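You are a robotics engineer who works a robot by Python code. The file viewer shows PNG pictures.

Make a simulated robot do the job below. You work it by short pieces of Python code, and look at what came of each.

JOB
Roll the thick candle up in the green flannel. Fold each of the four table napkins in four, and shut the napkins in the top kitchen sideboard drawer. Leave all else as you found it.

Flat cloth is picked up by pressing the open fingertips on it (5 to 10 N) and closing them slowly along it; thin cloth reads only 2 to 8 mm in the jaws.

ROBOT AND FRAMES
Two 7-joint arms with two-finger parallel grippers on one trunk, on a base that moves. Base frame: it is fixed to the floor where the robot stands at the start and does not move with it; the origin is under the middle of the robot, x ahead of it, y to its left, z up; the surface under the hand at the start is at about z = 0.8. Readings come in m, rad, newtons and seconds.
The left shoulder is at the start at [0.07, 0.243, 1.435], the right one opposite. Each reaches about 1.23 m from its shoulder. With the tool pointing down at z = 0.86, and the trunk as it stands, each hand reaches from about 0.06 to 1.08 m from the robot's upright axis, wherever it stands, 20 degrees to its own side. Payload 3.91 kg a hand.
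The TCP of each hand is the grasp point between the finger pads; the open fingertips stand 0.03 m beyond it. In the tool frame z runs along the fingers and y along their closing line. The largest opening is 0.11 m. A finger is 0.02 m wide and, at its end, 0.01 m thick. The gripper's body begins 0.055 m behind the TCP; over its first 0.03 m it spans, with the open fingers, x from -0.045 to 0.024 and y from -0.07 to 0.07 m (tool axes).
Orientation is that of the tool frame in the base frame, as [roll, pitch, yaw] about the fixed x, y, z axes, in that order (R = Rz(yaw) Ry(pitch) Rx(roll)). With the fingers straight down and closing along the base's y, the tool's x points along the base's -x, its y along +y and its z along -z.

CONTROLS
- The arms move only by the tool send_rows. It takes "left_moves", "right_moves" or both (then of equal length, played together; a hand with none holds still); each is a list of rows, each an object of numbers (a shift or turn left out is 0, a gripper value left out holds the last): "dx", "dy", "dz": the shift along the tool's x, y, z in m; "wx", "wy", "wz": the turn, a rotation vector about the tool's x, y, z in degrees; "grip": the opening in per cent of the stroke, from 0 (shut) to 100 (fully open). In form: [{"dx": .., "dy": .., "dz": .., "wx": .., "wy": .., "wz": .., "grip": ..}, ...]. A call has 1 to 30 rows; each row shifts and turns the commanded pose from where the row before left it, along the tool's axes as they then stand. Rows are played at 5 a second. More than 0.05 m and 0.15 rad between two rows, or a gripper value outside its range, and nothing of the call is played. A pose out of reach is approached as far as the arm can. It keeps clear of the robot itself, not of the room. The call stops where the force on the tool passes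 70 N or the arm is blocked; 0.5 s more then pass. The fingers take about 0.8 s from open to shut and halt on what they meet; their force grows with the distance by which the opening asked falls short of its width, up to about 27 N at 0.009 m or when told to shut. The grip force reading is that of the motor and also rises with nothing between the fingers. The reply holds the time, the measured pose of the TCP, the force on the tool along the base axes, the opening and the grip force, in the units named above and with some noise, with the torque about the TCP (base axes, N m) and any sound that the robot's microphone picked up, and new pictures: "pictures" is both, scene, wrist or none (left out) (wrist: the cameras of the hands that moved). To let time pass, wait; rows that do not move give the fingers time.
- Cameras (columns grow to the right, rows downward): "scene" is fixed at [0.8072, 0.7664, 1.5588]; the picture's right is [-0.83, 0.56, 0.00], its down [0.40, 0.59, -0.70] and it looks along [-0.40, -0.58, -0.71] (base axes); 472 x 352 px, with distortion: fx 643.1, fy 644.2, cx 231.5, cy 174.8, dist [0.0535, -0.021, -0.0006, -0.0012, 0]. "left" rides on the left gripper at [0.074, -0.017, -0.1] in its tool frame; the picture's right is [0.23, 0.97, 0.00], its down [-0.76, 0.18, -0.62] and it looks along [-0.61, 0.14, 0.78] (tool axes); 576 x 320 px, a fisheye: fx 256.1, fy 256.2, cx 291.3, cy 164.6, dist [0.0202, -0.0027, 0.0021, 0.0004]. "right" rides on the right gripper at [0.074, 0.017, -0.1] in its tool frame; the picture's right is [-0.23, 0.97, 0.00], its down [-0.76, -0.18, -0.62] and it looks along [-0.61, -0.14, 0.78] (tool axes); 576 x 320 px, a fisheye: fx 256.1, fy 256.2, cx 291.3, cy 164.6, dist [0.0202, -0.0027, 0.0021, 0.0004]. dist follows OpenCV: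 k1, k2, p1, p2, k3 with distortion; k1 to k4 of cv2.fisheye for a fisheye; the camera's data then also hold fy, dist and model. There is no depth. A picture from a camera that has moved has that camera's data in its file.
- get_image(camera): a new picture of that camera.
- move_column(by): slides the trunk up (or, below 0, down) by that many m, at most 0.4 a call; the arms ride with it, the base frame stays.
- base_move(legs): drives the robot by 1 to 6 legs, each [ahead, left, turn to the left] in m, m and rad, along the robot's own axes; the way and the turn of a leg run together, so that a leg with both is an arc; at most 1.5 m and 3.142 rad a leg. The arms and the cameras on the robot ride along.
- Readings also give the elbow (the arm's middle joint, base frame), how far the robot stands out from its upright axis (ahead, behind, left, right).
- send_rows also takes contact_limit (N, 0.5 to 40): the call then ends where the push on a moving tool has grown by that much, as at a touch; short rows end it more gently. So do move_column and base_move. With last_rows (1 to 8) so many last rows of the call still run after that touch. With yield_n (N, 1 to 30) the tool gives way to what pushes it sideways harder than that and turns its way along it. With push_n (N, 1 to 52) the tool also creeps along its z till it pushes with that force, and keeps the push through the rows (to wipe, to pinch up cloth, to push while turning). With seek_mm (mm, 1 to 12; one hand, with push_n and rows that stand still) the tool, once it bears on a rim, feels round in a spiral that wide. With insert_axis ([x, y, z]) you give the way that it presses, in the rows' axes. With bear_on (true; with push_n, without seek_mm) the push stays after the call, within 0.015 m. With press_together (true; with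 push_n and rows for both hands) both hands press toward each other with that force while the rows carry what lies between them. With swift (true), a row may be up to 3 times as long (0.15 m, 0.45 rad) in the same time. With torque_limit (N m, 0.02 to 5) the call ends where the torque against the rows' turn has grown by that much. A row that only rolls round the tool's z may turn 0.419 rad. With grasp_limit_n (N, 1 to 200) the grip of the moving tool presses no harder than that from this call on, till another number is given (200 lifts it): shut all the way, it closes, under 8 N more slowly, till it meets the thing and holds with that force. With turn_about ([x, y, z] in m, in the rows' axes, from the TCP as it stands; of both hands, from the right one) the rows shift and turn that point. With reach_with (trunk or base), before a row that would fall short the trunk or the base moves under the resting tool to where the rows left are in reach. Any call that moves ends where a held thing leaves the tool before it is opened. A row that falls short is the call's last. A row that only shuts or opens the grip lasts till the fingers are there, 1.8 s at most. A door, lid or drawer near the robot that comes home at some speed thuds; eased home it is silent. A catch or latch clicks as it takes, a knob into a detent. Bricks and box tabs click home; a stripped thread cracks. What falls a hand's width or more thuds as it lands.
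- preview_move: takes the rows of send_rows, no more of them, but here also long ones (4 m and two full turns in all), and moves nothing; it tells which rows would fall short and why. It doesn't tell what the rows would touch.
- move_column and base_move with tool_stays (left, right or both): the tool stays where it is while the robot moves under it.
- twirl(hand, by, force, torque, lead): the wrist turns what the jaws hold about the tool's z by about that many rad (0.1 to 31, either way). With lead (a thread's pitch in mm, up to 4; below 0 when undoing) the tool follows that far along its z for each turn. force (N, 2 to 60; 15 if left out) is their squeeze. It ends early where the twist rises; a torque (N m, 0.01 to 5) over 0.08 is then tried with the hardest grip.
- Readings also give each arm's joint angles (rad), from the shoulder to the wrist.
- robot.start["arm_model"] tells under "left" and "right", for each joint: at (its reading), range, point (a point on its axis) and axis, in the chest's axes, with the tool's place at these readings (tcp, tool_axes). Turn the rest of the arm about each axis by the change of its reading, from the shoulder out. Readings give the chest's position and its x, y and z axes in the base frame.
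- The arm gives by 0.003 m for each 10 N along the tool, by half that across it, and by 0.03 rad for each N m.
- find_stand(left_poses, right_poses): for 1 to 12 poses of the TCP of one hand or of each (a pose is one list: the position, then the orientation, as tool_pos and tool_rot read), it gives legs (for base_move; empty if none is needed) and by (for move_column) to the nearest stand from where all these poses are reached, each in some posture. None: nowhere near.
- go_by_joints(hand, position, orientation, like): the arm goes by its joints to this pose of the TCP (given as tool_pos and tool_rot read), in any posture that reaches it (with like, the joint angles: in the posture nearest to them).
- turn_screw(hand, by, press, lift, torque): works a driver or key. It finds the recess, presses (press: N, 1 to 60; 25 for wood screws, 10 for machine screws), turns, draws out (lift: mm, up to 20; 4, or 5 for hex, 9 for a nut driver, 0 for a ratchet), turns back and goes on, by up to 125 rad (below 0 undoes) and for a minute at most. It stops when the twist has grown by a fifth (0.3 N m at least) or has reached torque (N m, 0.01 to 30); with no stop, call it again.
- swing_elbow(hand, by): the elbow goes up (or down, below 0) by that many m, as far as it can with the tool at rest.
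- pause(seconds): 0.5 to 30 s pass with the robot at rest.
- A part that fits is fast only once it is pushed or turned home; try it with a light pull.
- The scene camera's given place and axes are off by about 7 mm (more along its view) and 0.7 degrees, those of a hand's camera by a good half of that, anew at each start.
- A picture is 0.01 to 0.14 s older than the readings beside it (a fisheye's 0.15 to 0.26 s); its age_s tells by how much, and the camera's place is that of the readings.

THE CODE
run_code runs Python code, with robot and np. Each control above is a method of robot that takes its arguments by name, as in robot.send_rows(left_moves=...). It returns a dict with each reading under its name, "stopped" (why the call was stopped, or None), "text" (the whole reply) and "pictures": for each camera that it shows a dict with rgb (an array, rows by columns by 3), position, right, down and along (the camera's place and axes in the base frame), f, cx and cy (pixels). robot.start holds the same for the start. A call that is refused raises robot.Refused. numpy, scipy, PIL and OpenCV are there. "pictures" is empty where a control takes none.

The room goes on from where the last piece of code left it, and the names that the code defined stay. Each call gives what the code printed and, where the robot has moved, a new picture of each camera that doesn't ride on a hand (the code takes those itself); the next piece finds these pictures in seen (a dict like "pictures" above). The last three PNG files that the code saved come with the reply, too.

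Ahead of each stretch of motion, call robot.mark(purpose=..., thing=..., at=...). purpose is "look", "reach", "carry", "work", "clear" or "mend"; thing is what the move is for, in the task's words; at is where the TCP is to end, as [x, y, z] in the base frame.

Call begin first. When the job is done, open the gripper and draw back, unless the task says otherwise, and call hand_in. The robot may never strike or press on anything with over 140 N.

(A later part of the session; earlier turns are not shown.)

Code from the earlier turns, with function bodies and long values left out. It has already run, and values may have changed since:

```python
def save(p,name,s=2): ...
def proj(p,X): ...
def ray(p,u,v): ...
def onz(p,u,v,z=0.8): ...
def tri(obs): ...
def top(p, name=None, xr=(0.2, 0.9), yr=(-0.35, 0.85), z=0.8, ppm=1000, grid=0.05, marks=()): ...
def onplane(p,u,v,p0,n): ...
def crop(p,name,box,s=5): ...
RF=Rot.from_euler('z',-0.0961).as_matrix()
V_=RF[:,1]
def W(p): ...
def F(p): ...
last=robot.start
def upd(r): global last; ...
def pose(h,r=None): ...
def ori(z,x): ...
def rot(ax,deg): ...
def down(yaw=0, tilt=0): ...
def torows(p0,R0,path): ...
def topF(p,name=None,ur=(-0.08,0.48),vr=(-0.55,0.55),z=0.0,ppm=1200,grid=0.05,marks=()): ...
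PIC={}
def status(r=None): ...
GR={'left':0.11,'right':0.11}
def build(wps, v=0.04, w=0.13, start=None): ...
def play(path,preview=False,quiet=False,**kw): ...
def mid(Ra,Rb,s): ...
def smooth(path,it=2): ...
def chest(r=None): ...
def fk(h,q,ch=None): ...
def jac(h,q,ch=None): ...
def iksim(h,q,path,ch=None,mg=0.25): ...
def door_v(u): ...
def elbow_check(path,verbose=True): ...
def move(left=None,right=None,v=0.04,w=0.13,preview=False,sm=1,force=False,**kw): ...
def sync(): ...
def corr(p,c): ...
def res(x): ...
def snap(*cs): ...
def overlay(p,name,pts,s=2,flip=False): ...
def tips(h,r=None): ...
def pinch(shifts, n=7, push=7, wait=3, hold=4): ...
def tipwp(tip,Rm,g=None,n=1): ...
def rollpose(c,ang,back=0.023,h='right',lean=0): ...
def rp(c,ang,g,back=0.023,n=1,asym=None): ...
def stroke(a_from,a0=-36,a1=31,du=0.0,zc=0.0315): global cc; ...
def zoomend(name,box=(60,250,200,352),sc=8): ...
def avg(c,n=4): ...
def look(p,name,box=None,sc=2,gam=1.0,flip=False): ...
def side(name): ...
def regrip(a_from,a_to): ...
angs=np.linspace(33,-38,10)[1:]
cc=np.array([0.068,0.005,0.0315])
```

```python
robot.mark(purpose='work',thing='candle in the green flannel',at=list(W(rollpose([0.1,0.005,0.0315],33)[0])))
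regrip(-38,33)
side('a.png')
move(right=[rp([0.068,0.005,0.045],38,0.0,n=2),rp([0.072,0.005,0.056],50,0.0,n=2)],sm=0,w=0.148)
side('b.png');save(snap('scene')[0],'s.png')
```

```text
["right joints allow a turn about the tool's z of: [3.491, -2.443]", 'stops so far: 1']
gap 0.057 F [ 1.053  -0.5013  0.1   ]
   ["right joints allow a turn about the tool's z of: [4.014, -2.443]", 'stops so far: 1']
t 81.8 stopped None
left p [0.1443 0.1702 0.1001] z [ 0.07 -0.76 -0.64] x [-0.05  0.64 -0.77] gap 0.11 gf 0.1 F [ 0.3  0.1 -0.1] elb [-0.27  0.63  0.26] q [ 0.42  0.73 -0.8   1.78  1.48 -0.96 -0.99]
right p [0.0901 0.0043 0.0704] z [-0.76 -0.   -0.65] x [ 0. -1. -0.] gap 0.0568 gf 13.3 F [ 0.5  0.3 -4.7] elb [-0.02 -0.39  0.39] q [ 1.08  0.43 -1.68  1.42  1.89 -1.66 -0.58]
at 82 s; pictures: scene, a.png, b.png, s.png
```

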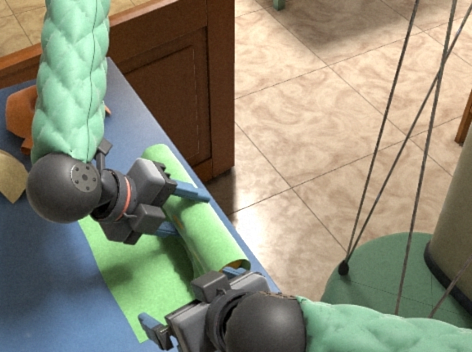

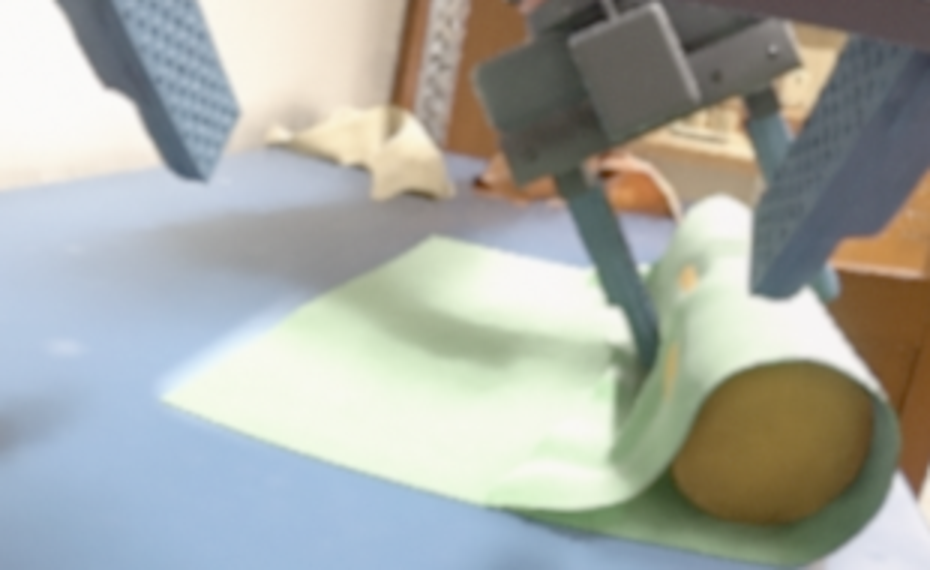

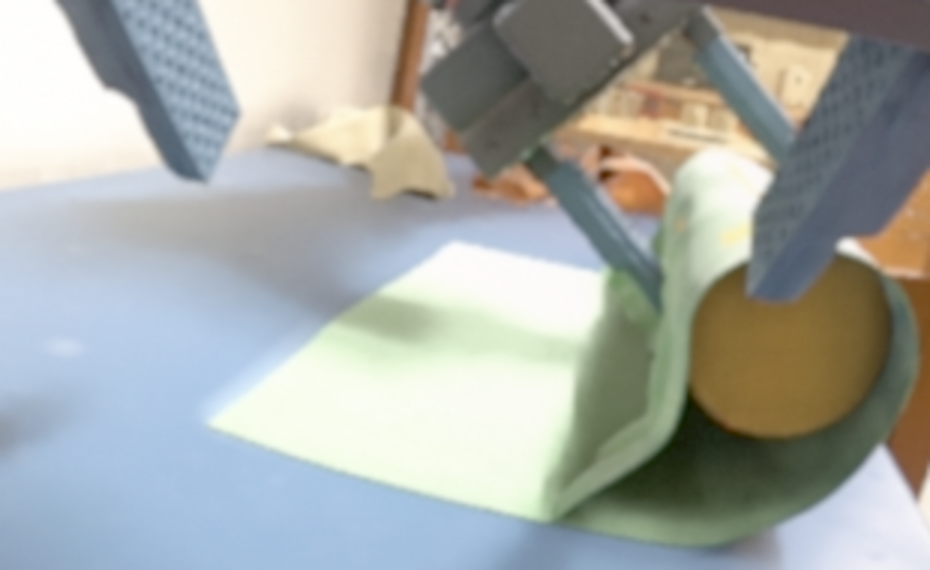

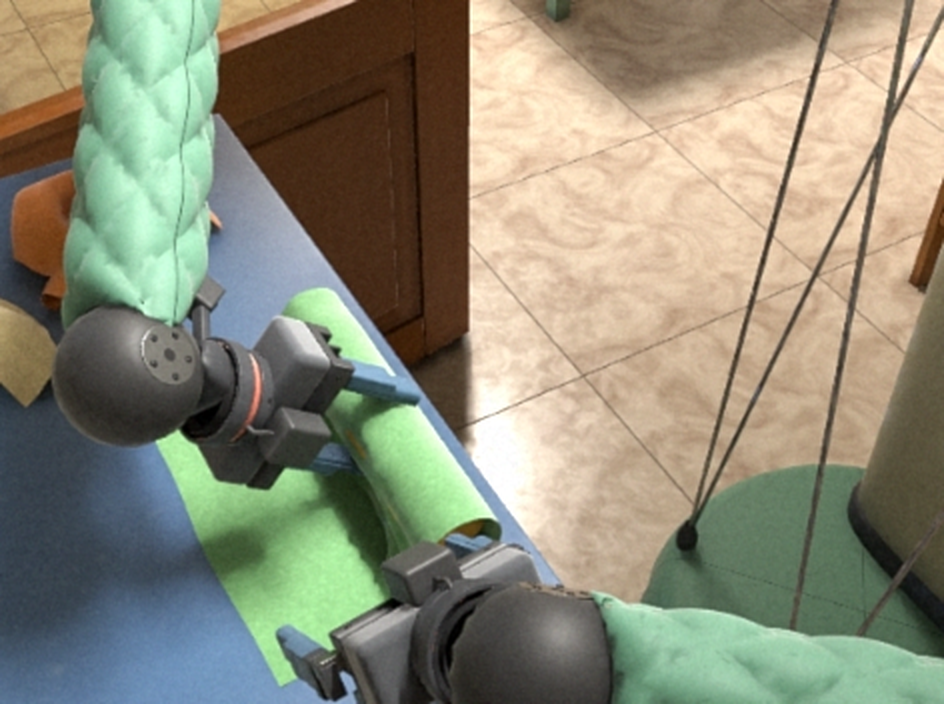

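```python
move(right=[rp([0.085,0.005,0.075],55,0.0,n=3)],sm=0,w=0.148,quiet=True)
a=side('b.png')
def sidept(a,X,Y,v=0.125,box=(140,0,450,190),sc=3): return F(onplane(a,box[2]-X/sc-.5,box[3]-Y/sc-.5,W([0,v,0]),V_))
save(snap('scene')[0],'s.png');save(snap('right')[0],'r.png')
```

```text
["right joints allow a turn about the tool's z of: [4.014, -2.443]", 'stops so far: 1']
at 83 s; pictures: scene, b.png, s.png, r.png
```

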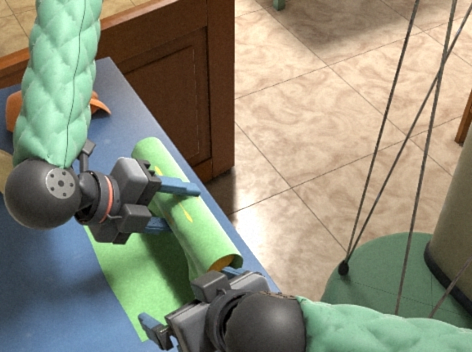

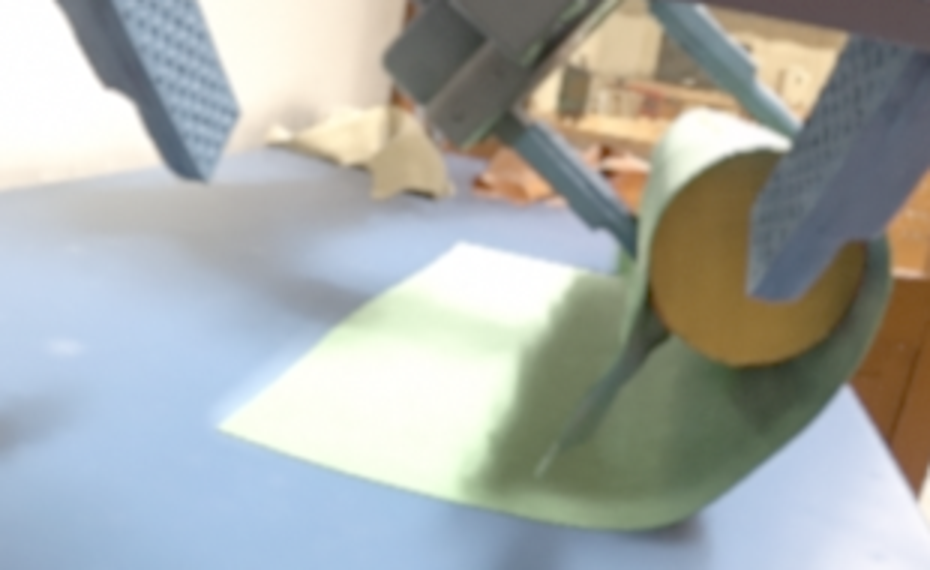

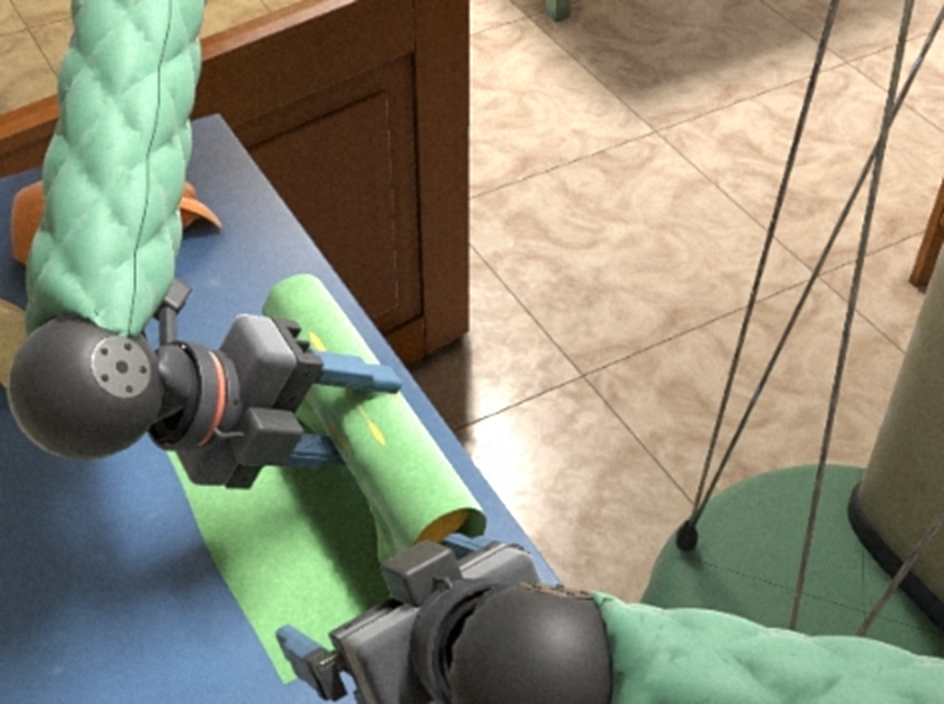

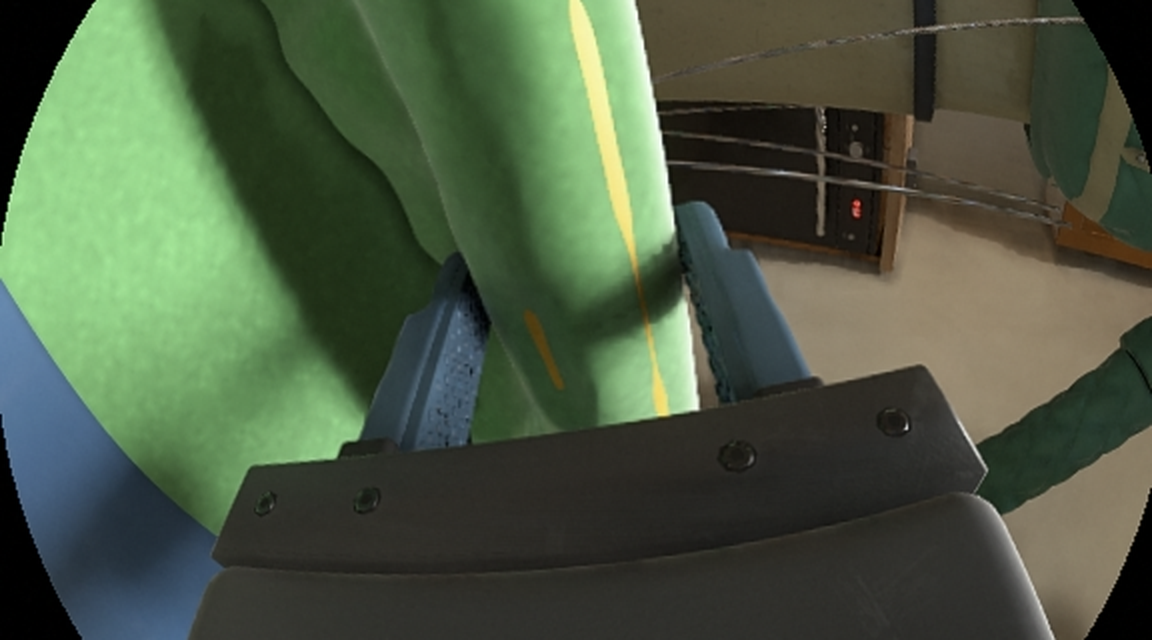

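```python
seq=[(0.078,0.068,42),(0.068,0.058,28),(0.056,0.048,15),(0.042,0.039,3),(0.028,0.035,-8)]
move(right=[rp([u,0.005,z],a_,0.0,n=2) for u,z,a_ in seq],left=[([0.145-0.012*(i+1),0.17,0.10],None) for i in range(5)],sm=1,w=0.148,quiet=True)
a=side('a.png');save(snap('right')[0],'r.png');topF(snap('scene')[0],'ts.png',ur=(0.0,0.3),vr=(-0.2,0.2),ppm=2000)
```

```text
off left [ 0.0245 -0.0001 -0.0015] 0.003
  off right [0.0385 0.001  0.0176] 0.419
STOPPED stopped in row 7 (right hand): the held thing left the tool; the commanded pose is now the measured one
   ["left joints allow a turn about the tool's z of: [1.92, -4.014]", "right joints allow a turn about the tool's z of: [3.316, -2.618]", 'stops so far: 1', 'stopped in row 7 (right hand): the held thing left the tool; the commanded pose is now the measured one']
at 86 s; pictures: scene, a.png, r.png, ts.png
```

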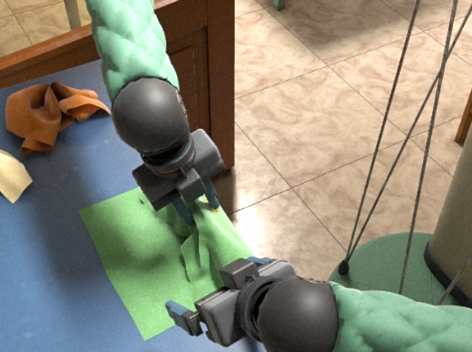

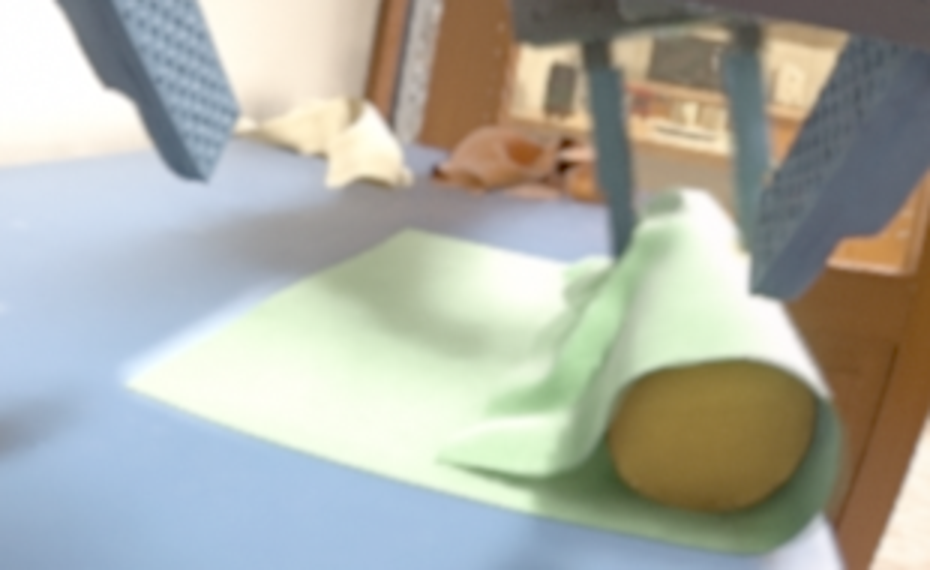

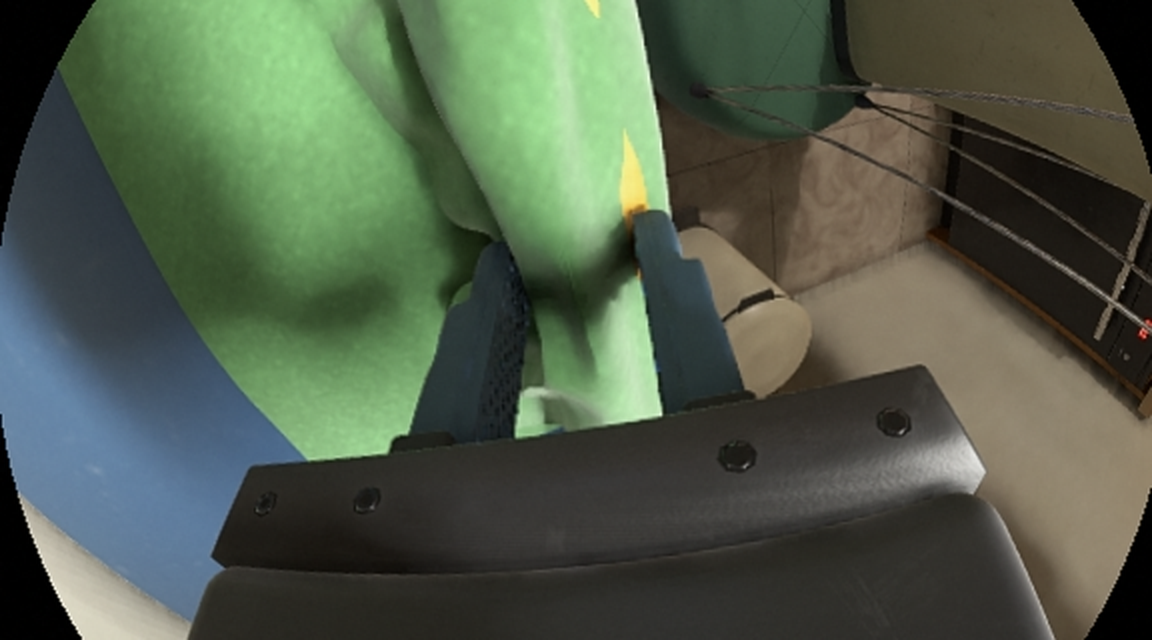

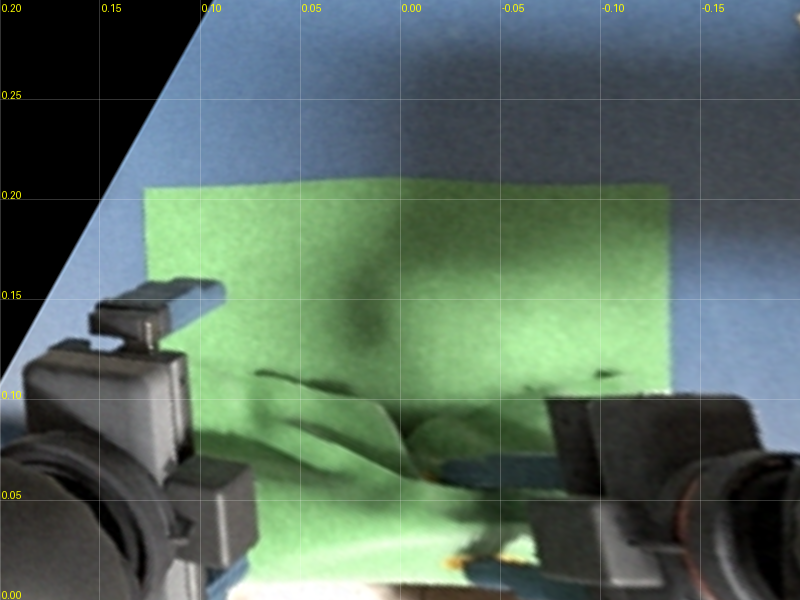

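```python
status()
a=side('a.png')
print(sidept(a,712,437,0.108),sidept(a,608,437,0.108),sidept(a,816,437,0.108),sidept(a,440,460,0.125),sidept(a,770,552,0.125))
b=snap('right')[0]
for u in (0.048,):
    pts=[[u+0.028*np.cos(t),v,0.03+0.028*np.sin(t)] for v in (-0.09,-0.05,0.0,0.05) for t in np.arange(0,3.2,0.3)]
    overlay(b,'r.png',pts);overlay(a,'l.png',[[u+0.028*np.cos(t),v,0.03+0.028*np.sin(t)] for v in (-0.092,0.108) for t in np.arange(0,6.3,0.3)],flip=True)
```

```text
t 85.3 stopped stopped in row 7 (right hand): the held thing left the tool; the commanded pose is now the measured one
left p [0.1095 0.1699 0.0985] z [ 0.07 -0.76 -0.64] x [-0.05  0.64 -0.77] gap 0.11 gf 0.1 F [0.8 0.1 0.3] elb [-0.29  0.64  0.26] q [ 0.37  0.77 -0.81  1.85  1.46 -0.93 -0.96]
right p [0.0633 0.006  0.0754] z [-0.28  0.   -0.96] x [ 0. -1. -0.] gap 0.0403 gf 5.0 F [-1.6  1.7  8. ] elb [-0.02 -0.45  0.43] q [ 1.14  0.55 -1.76  1.79  1.37 -1.34 -0.29]
[0.0469 0.108  0.0249] [0.0732 0.108  0.0193] [0.0199 0.108  0.0295] [0.1124 0.125  0.0103] [0.0268 0.125  0.0034]
at 86 s; pictures: a.png, r.png, l.png
```

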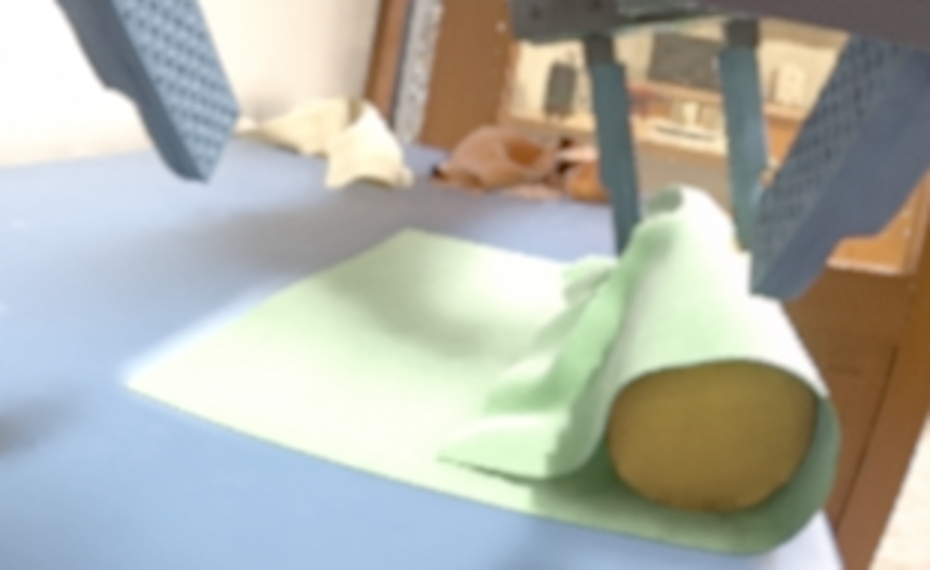

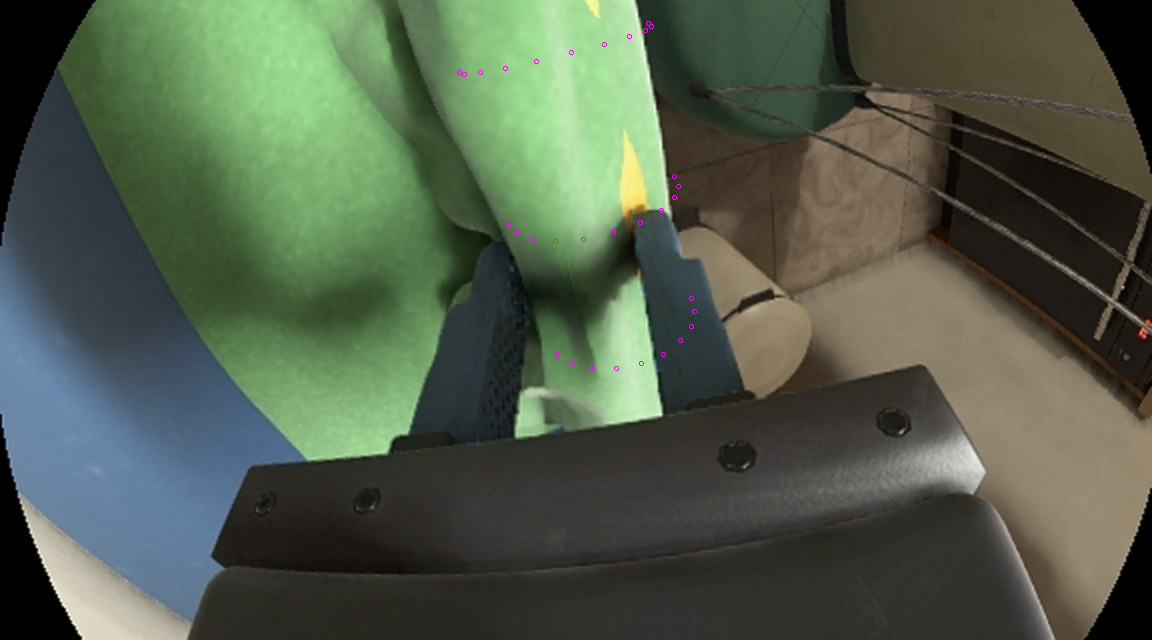

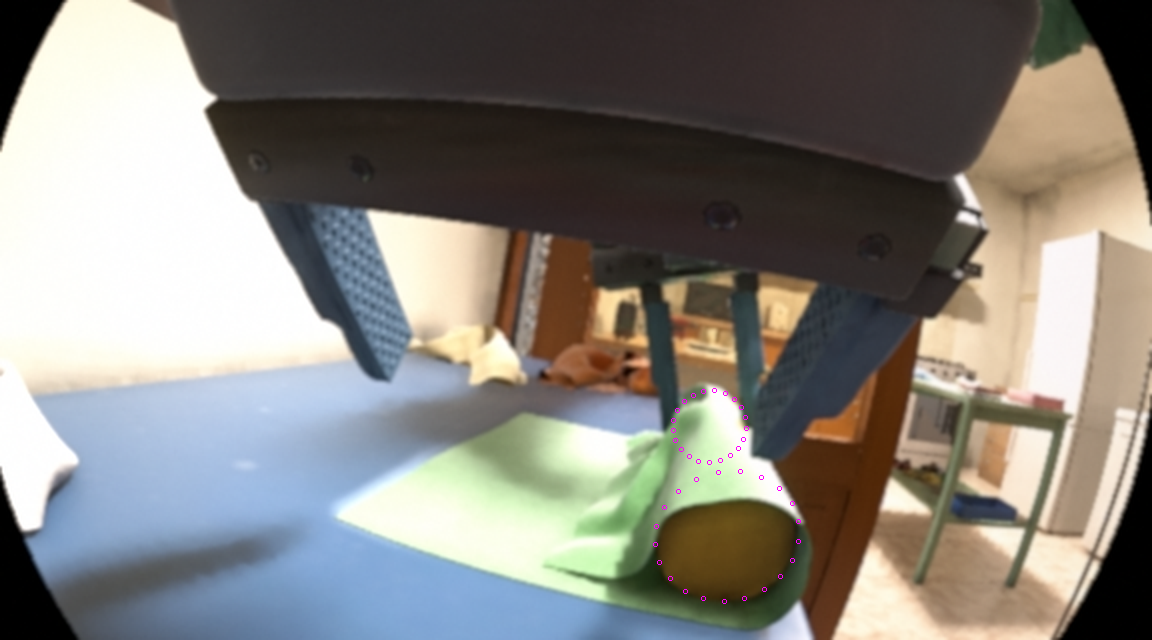

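```python
robot.mark(purpose='mend',thing='candle in the green flannel',at=list(W(rollpose([0.05,0.005,0.031],15,0.018)[0])))
GR['right']=0.04
cc=np.array([0.050,0.005,0.031])
move(right=[rp(cc,16,0.074,back=0.045,n=3,asym=0),rp(cc,16,0.076,back=0.018,n=3,asym=0),rp(cc,16,0.062,back=0.018,n=1),(None,None,0.0,1)],sm=0,grasp_limit_n=20)
angs=np.linspace(16,-28,7)[1:]
move(right=[rp([0.050-0.02*(16-a_)/44,0.005,0.032],a_,0.0,back=0.018) for a_ in angs],sm=0,w=0.148)
cc=np.array([0.030,0.005,0.032])
a=side('a.png');save(snap('right')[0],'r.png');topF(snap('scene')[0],'ts.png',ur=(0.0,0.3),vr=(-0.2,0.2),ppm=2000)
```

```text
off right [-0.0007 -0.0007 -0.0035] 0.008
   ["right joints allow a turn about the tool's z of: [3.316, -2.618]", 'stops so far: 1']
t 94.7 stopped None
left p [0.1086 0.1699 0.0994] z [ 0.07 -0.76 -0.64] x [-0.05  0.64 -0.77] gap 0.11 gf 0.0 F [ 0.7 -0.1  0. ] elb [-0.29  0.64  0.26] q [ 0.37  0.77 -0.81  1.85  1.46 -0.93 -0.96]
right p [0.0542 0.0043 0.0448] z [-0.27 -0.01 -0.96] x [ 0.   -1.    0.01] gap 0.0572 gf 16.0 F [-1.4  0.5  1.5] elb [-0.03 -0.45  0.41] q [ 1.1   0.54 -1.77  1.77  1.33 -1.32 -0.29]
   ["right joints allow a turn about the tool's z of: [4.189, -3.84]", 'stops so far: 1']
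t 96.3 stopped None
left p [0.1085 0.1701 0.0996] z [ 0.07 -0.76 -0.64] x [-0.05  0.64 -0.77] gap 0.11 gf 0.0 F [0.5 0.  0.2] elb [-0.29  0.64  0.26] q [ 0.37  0.77 -0.81  1.86  1.46 -0.93 -0.96]
right p [0.0216 0.0055 0.0486] z [ 0.47  0.   -0.88] x [-0. -1. -0.] gap 0.0568 gf 15.6 F [-0.5  0.3 -4.8] elb [-0.06 -0.47  0.39] q [ 1.05  0.58 -1.92  2.06  0.36 -1.35  0.23]
at 96 s; pictures: scene, a.png, r.png, ts.png
```

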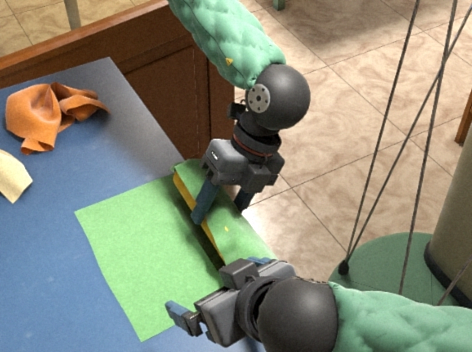

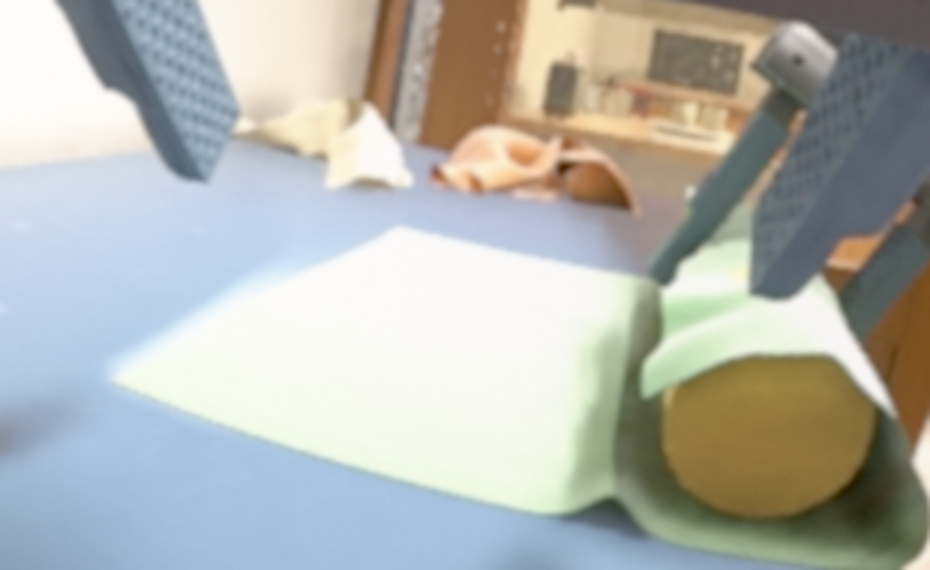

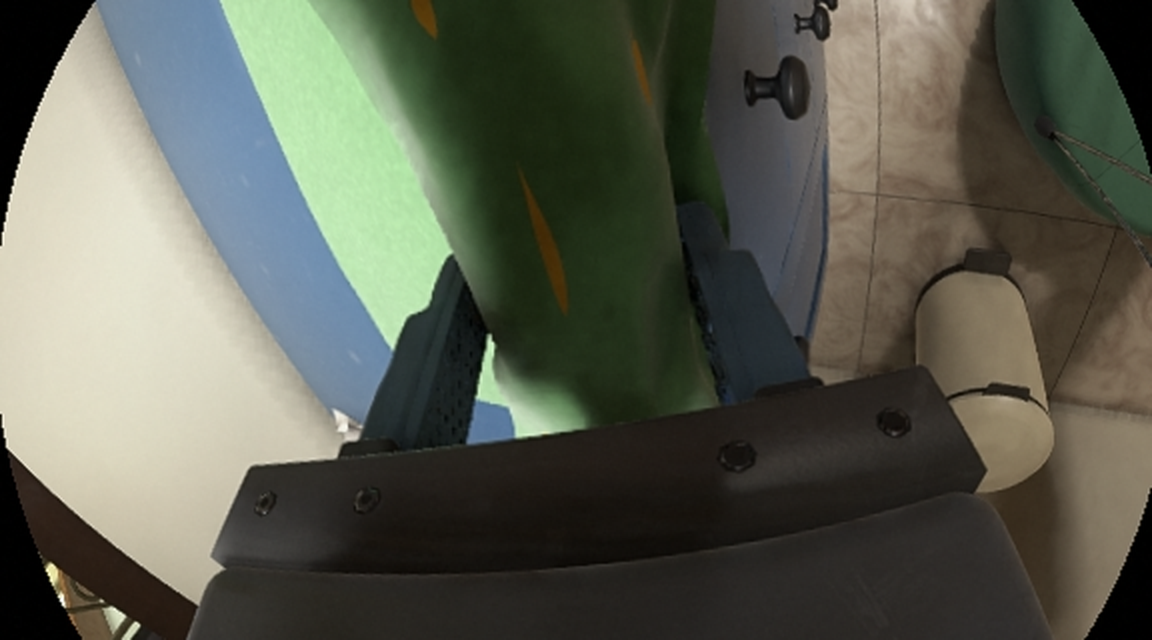

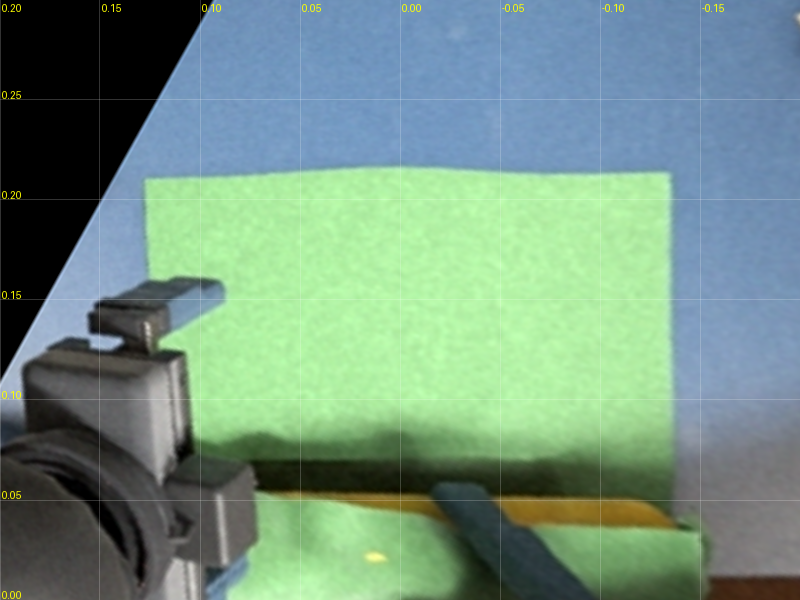

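```python
Rt=down(-90,32)
robot.mark(purpose='work',thing='green flannel',at=list(W([0.24,0.02,0.03])))
move(left=[([0.17,0.10,0.09],down(-88,40),0.03),tipwp([0.185,0.003,0.025],Rt,0.0),tipwp([0.185,0.003,0.012],Rt,0.0,2)],quiet=True)
move(left=[tipwp([0.185,0.003,0.0],Rt,0.0,4)],contact_limit=3,sm=0)
```

```text
["left joints allow a turn about the tool's z of: [2.269, -4.189]", 'stops so far: 1']
  off left [ 0.0009 -0.0001  0.0063] 0.002
STOPPED stopped in row 4 (left hand): the force on the tool changed by as much as was asked; the commanded pose now lies on the row's line, as far along as the tool got
   ["left joints allow a turn about the tool's z of: [2.269, -4.189]", 'stops so far: 1', "stopped in row 4 (left hand): the force on the tool changed by as much as was asked; the commanded pose now lies on the row's line, as far along as the tool got"]
t 100.4 stopped stopped in row 4 (left hand): the force on the tool changed by as much as was asked; the commanded pose now lies on the row's line, as far along as the tool got
left p [0.1859 0.0188 0.0317] z [-0.   -0.53 -0.85] x [ 0.    0.85 -0.53] gap 0.0 gf 19.3 F [ 0.  -0.1  1.1] elb [-0.16  0.49  0.23] q [ 0.61  0.45 -1.03  1.57  1.11 -1.13 -0.78]
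right p [0.0219 0.0037 0.0476] z [ 0.47  0.01 -0.88] x [-0.   -1.   -0.01] gap 0.0568 gf 15.2 F [-0.7  0.2 -4.9] elb [-0.06 -0.47  0.39] q [ 1.05  0.58 -1.92  2.06  0.34 -1.36  0.24]
at 100 s; pictures: scene
```

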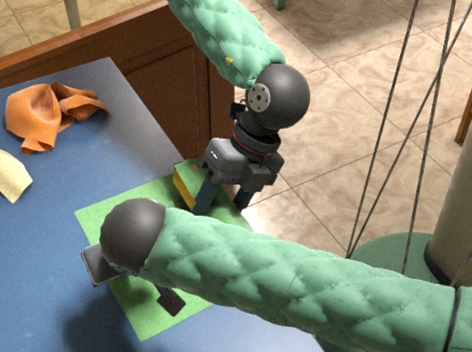

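```python
pl=pose('left')[0]
move(left=[(pl+[0.0,0,-0.0005],Rt,None,1),(pl+[0.04,0,-0.0005],Rt,None,4),(pl+[0.062,0,-0.0005],Rt,None,3)],
     right=[rp([0.03,0.005,0.0325],-28,0.0,back=0.018),rp([0.03,0.005,0.0325],-28,0.0,back=0.018),rp([0.045,0.005,0.0325],-28,0.0,back=0.018)],sm=0)
robot.mark(purpose='clear',thing='green flannel',at=list(W([0.15,0.17,0.10])))
move(left=[(pl+[0.062,0.005,0.025],Rt,0.02,1),([0.2,0.11,0.09],down(-88,42),0.07),([0.14,0.17,0.10],down(-85,50),0.11)],quiet=True)
cc=np.array([0.045,0.005,0.032])
a=side('a.png');save(snap('scene')[0],'s.png');topF(PIC['scene'],'ts.png',ur=(0.0,0.35),vr=(-0.2,0.2),ppm=2000)
```

```text
["left joints allow a turn about the tool's z of: [2.094, -4.189]", "right joints allow a turn about the tool's z of: [4.189, -3.84]", 'stops so far: 1']
t 103.1 stopped None
left p [0.2468 0.019  0.0316] z [-0.   -0.53 -0.85] x [ 0.    0.85 -0.53] gap 0.0 gf 18.9 F [-1.1 -0.5  2.3] elb [-0.13  0.46  0.25] q [ 0.67  0.39 -1.02  1.42  1.17 -1.14 -0.87]
right p [0.0366 0.0045 0.048 ] z [ 0.48  0.   -0.88] x [-0. -1. -0.] gap 0.0568 gf 15.6 F [-0.2  0.6 -5.2] elb [-0.05 -0.47  0.39] q [ 1.05  0.58 -1.91  2.04  0.35 -1.35  0.22]
   ["left joints allow a turn about the tool's z of: [1.92, -4.014]", 'stops so far: 1']
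at 106 s; pictures: scene, a.png, s.png, ts.png
```

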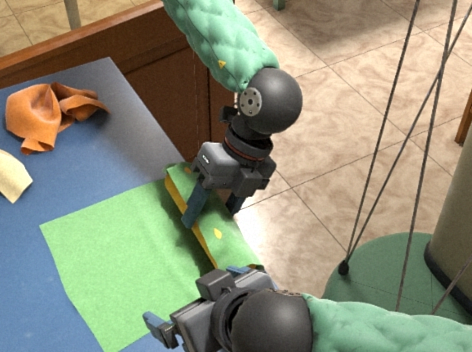

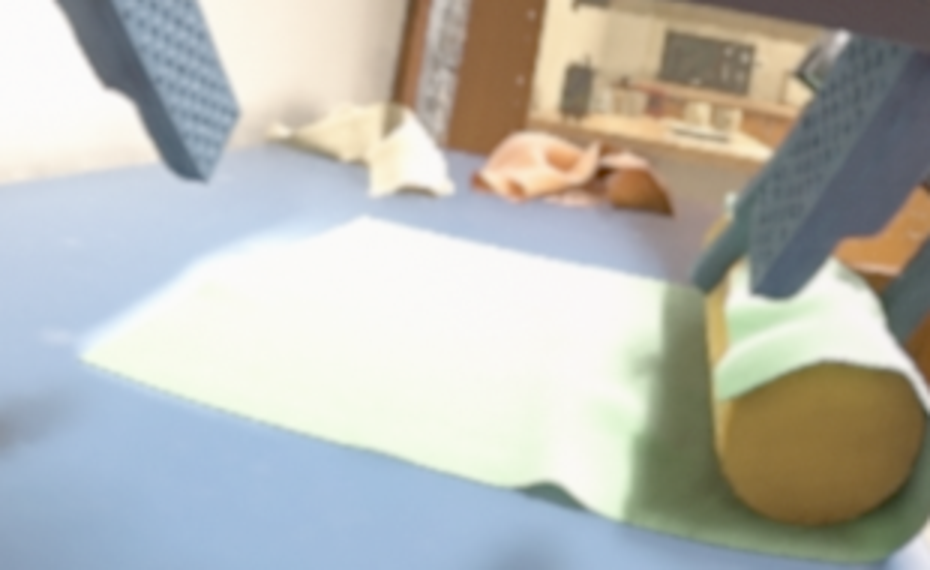

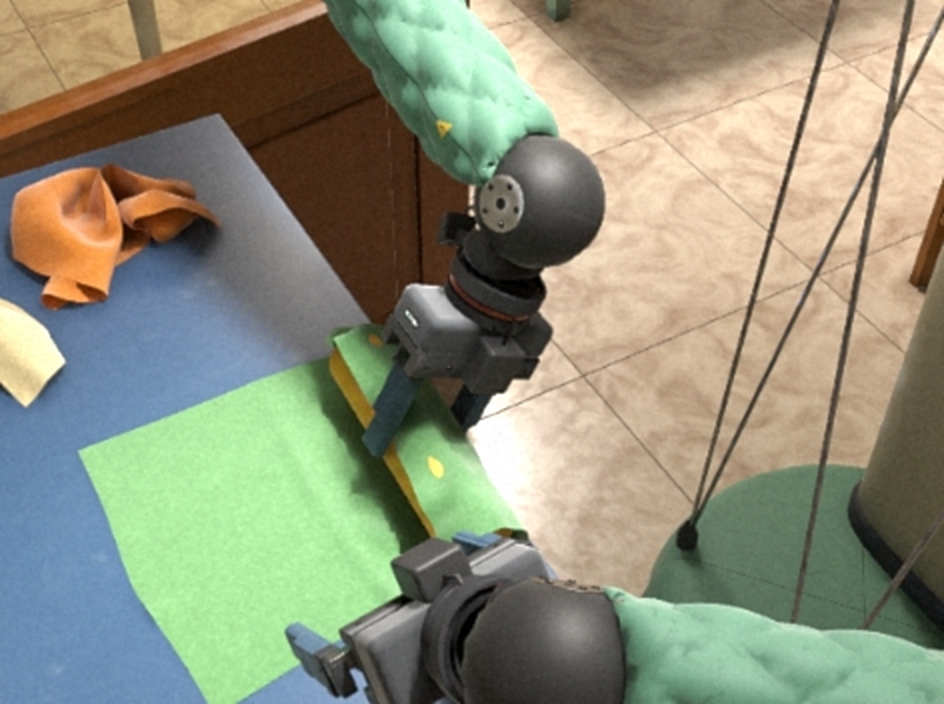

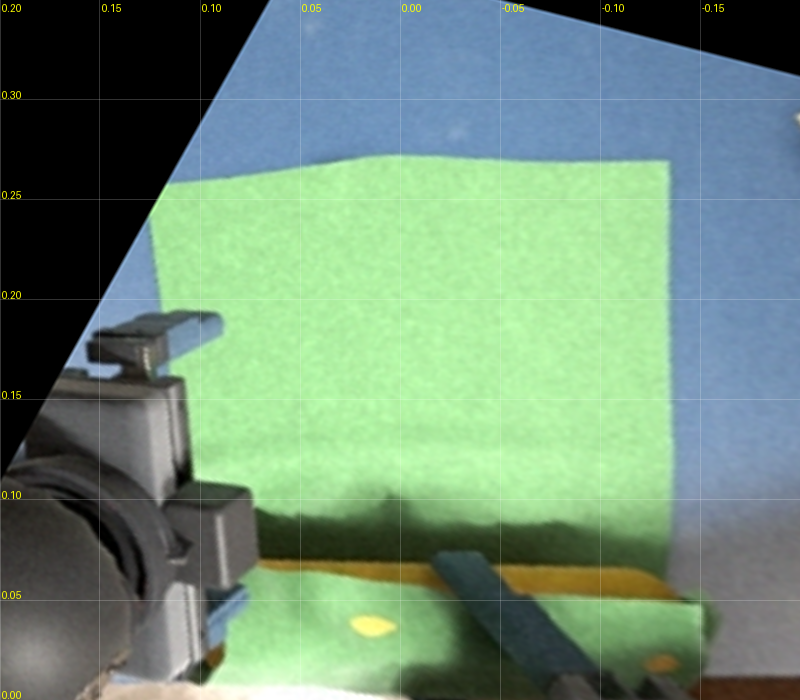

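```python
robot.mark(purpose='work',thing='candle in the green flannel',at=list(W(rollpose([0.075,0.005,0.031],31,0.018)[0])))
def roll(a0,a1,frac=1.0,z0=0.0315,z1=0.0308,back=0.019):
    global cc
    n=int(np.ceil(abs(a1-a0)/8));du=frac*0.0295*np.radians(a1-a0)
    move(right=[rp([cc[0]+du*i/n,cc[1],z0+(z1-z0)*i/n],a0+(a1-a0)*i/n,0.0,back=back) for i in range(1,n+1)],sm=0,w=0.148,quiet=True)
    cc=np.array([cc[0]+du,cc[1],z1]);print('u %.3f'%cc[0],'gap',last['right_finger_gap'],'F',(RF.T@np.array(last['right_wrist_force'])).round(1))
def regrip(a_from,a_to,back=0.019):
    n=int(np.ceil(abs(a_from-a_to)/8))+1
    wp=[rp(cc,a_from,0.072,back=back,n=1),(None,None,None,1),rp(cc,a_from,0.085,back=back+0.012,n=1)]
    for a in np.linspace(a_from,a_to,n)[1:]:
        s_=np.sin(np.pi*(a_from-a)/(a_from-a_to))
        wp.append(rp(cc,a,0.088+0.02*s_,back=back+0.012+0.012*s_))
    wp+=[rp(cc,a_to,0.08,back=back+0.004,n=1),rp(cc,a_to,0.062,back=back,n=1),(None,None,0.0,1)]
    move(right=wp,sm=0,w=0.148,quiet=True)
    print('gap',last['right_finger_gap'],'F',(RF.T@np.array(last['right_wrist_force'])).round(1))
roll(-28,32,0.9,z0=0.0325,back=0.018)
side('a.png')
regrip(32,-32)
side('b.png');save(snap('scene')[0],'s.png')
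```

```text
["right joints allow a turn about the tool's z of: [3.491, -2.443]", 'stops so far: 1']
u 0.073 gap 0.0568 F [ 0.7  0.6 -1.1]
   ["right joints allow a turn about the tool's z of: [4.189, -3.84]", 'stops so far: 1']
gap 0.0563 F [-1.9  0.8  0.9]
at 112 s; pictures: scene, a.png, b.png, s.png
```

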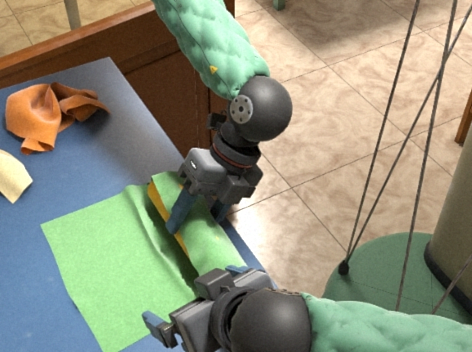

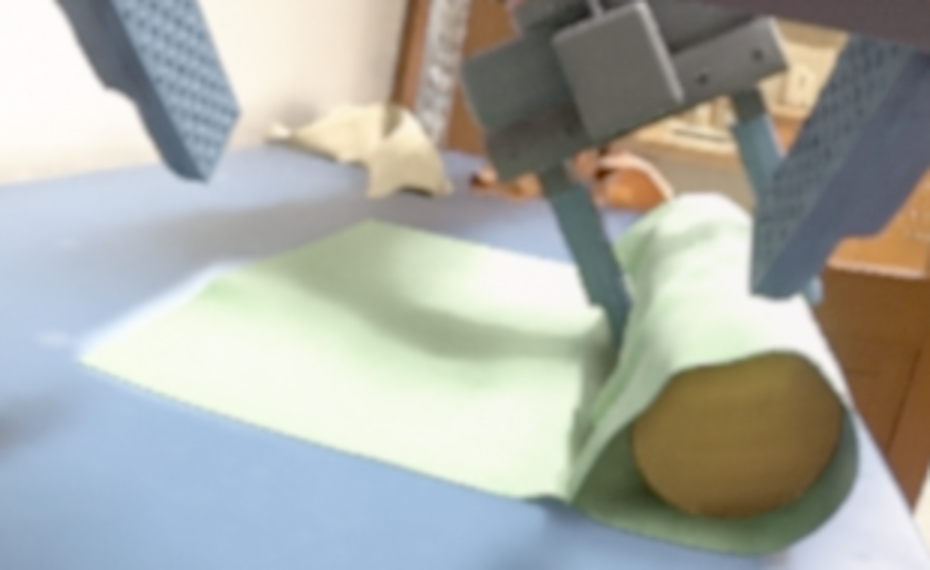

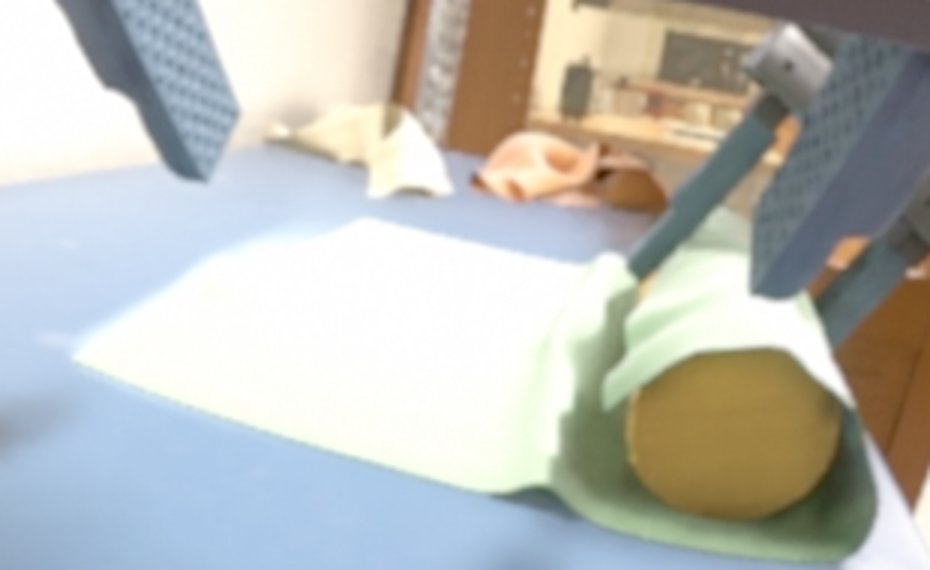

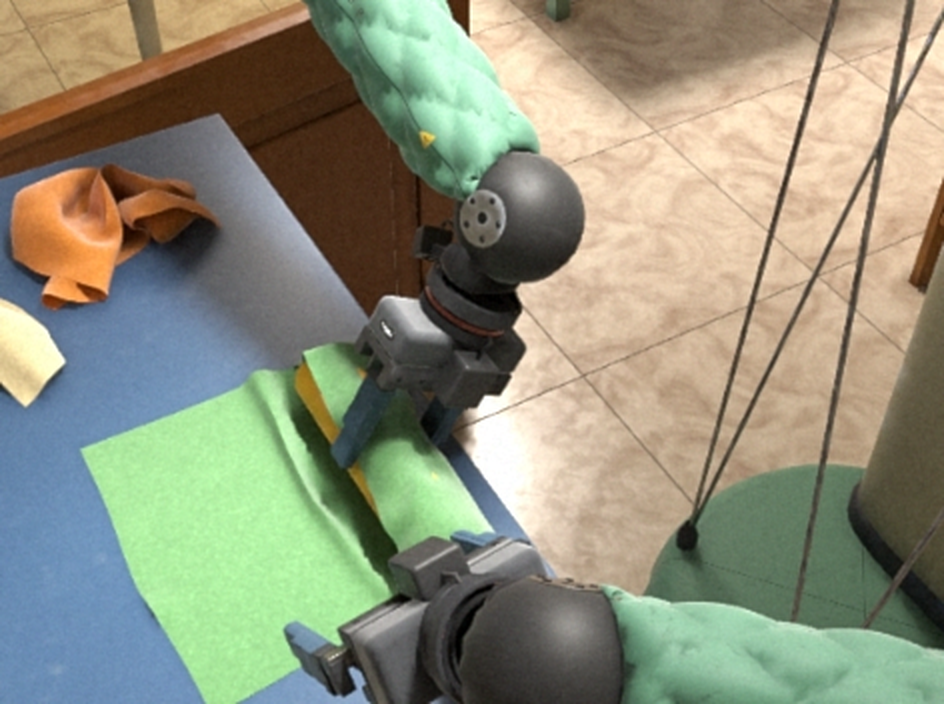

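```python
roll(-32,32,0.45,z0=0.033,z1=0.0308)
def grip_at(c,ang,g,off=(0,0,0),back=0.019,n=1):
    # the lower finger keeps its place as the opening changes
    p,Rm=rollpose(c,ang,back);y=Rm[:,1]*np.sign(Rm[2,1])
    return (p+y*max(g-0.058,0)/2+np.array(off,float),Rm,g,n)
def let_go(a):
    s=np.sign(a)
    move(right=[grip_at(cc,a,0.075,(s*0.006,0,0.001)),grip_at(cc,a,0.095,(s*0.012,0,0.003),n=2),grip_at(cc,a,0.10,(s*0.016,0,0.025),n=1)],sm=0,quiet=True)
def swing_in(a_from,a):
    s=np.sign(a)
    p,Rm=rollpose(cc,(a_from+a)/2,0.062)
    move(right=[(p,Rm,0.11),grip_at(cc,a,0.11,(s*0.026,0,0.022)),grip_at(cc,a,0.11,(s*0.026,0,0.002),n=2),grip_at(cc,a,0.085,(s*0.008,0,0.001),n=2),grip_at(cc,a,0.062,(s*0.002,0,0.0),n=2),grip_at(cc,a,0.0)],sm=0,w=0.148,quiet=True)
    print('gap',last['right_finger_gap'],'F',(RF.T@np.array(last['right_wrist_force'])).round(1))
side('a.png')
let_go(32)
side('b.png')
```

```text
["right joints allow a turn about the tool's z of: [3.491, -2.443]", 'stops so far: 1']
u 0.088 gap 0.0561 F [ 1.4  0.4 -0.9]
   ["right joints allow a turn about the tool's z of: [3.491, -2.443]", 'stops so far: 1']
at 116 s; pictures: scene, a.png, b.png
```

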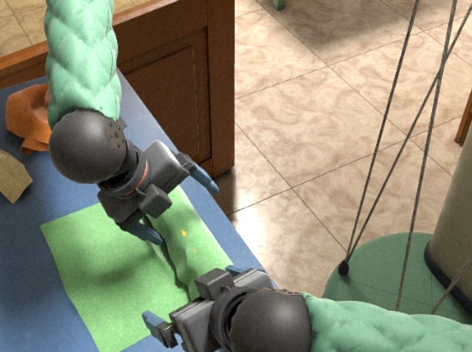

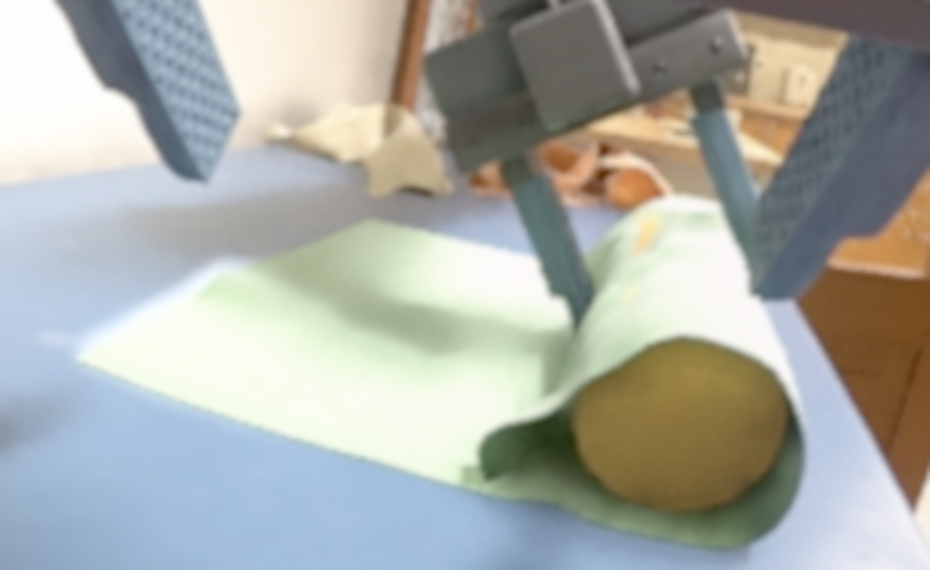

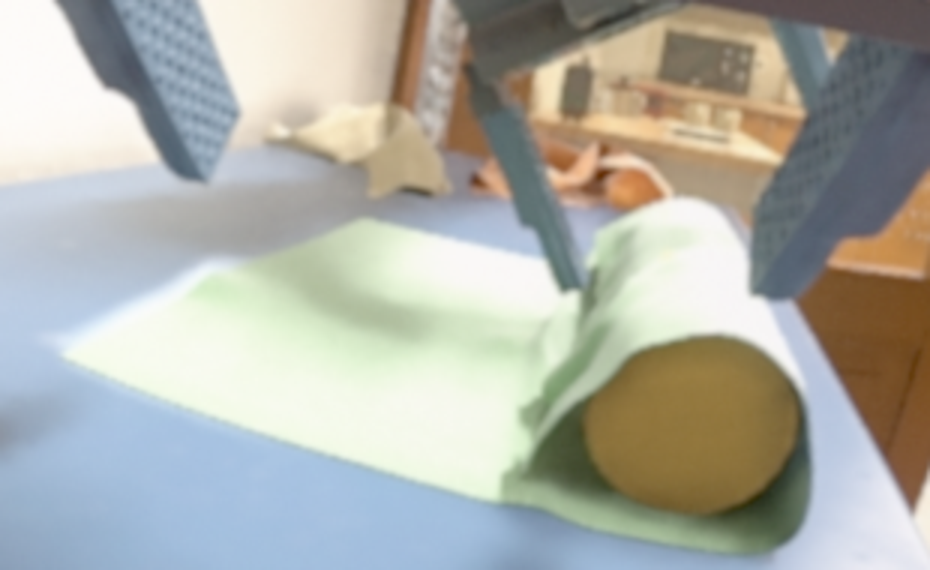

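```python
cc[0]-=0.002
swing_in(32,-32)
side('a.png');save(snap('scene')[0],'s.png')
```

```text
["right joints allow a turn about the tool's z of: [4.189, -3.84]", 'stops so far: 1']
gap 0.0576 F [2.3 0.7 0.6]
at 121 s; pictures: scene, a.png, s.png
```

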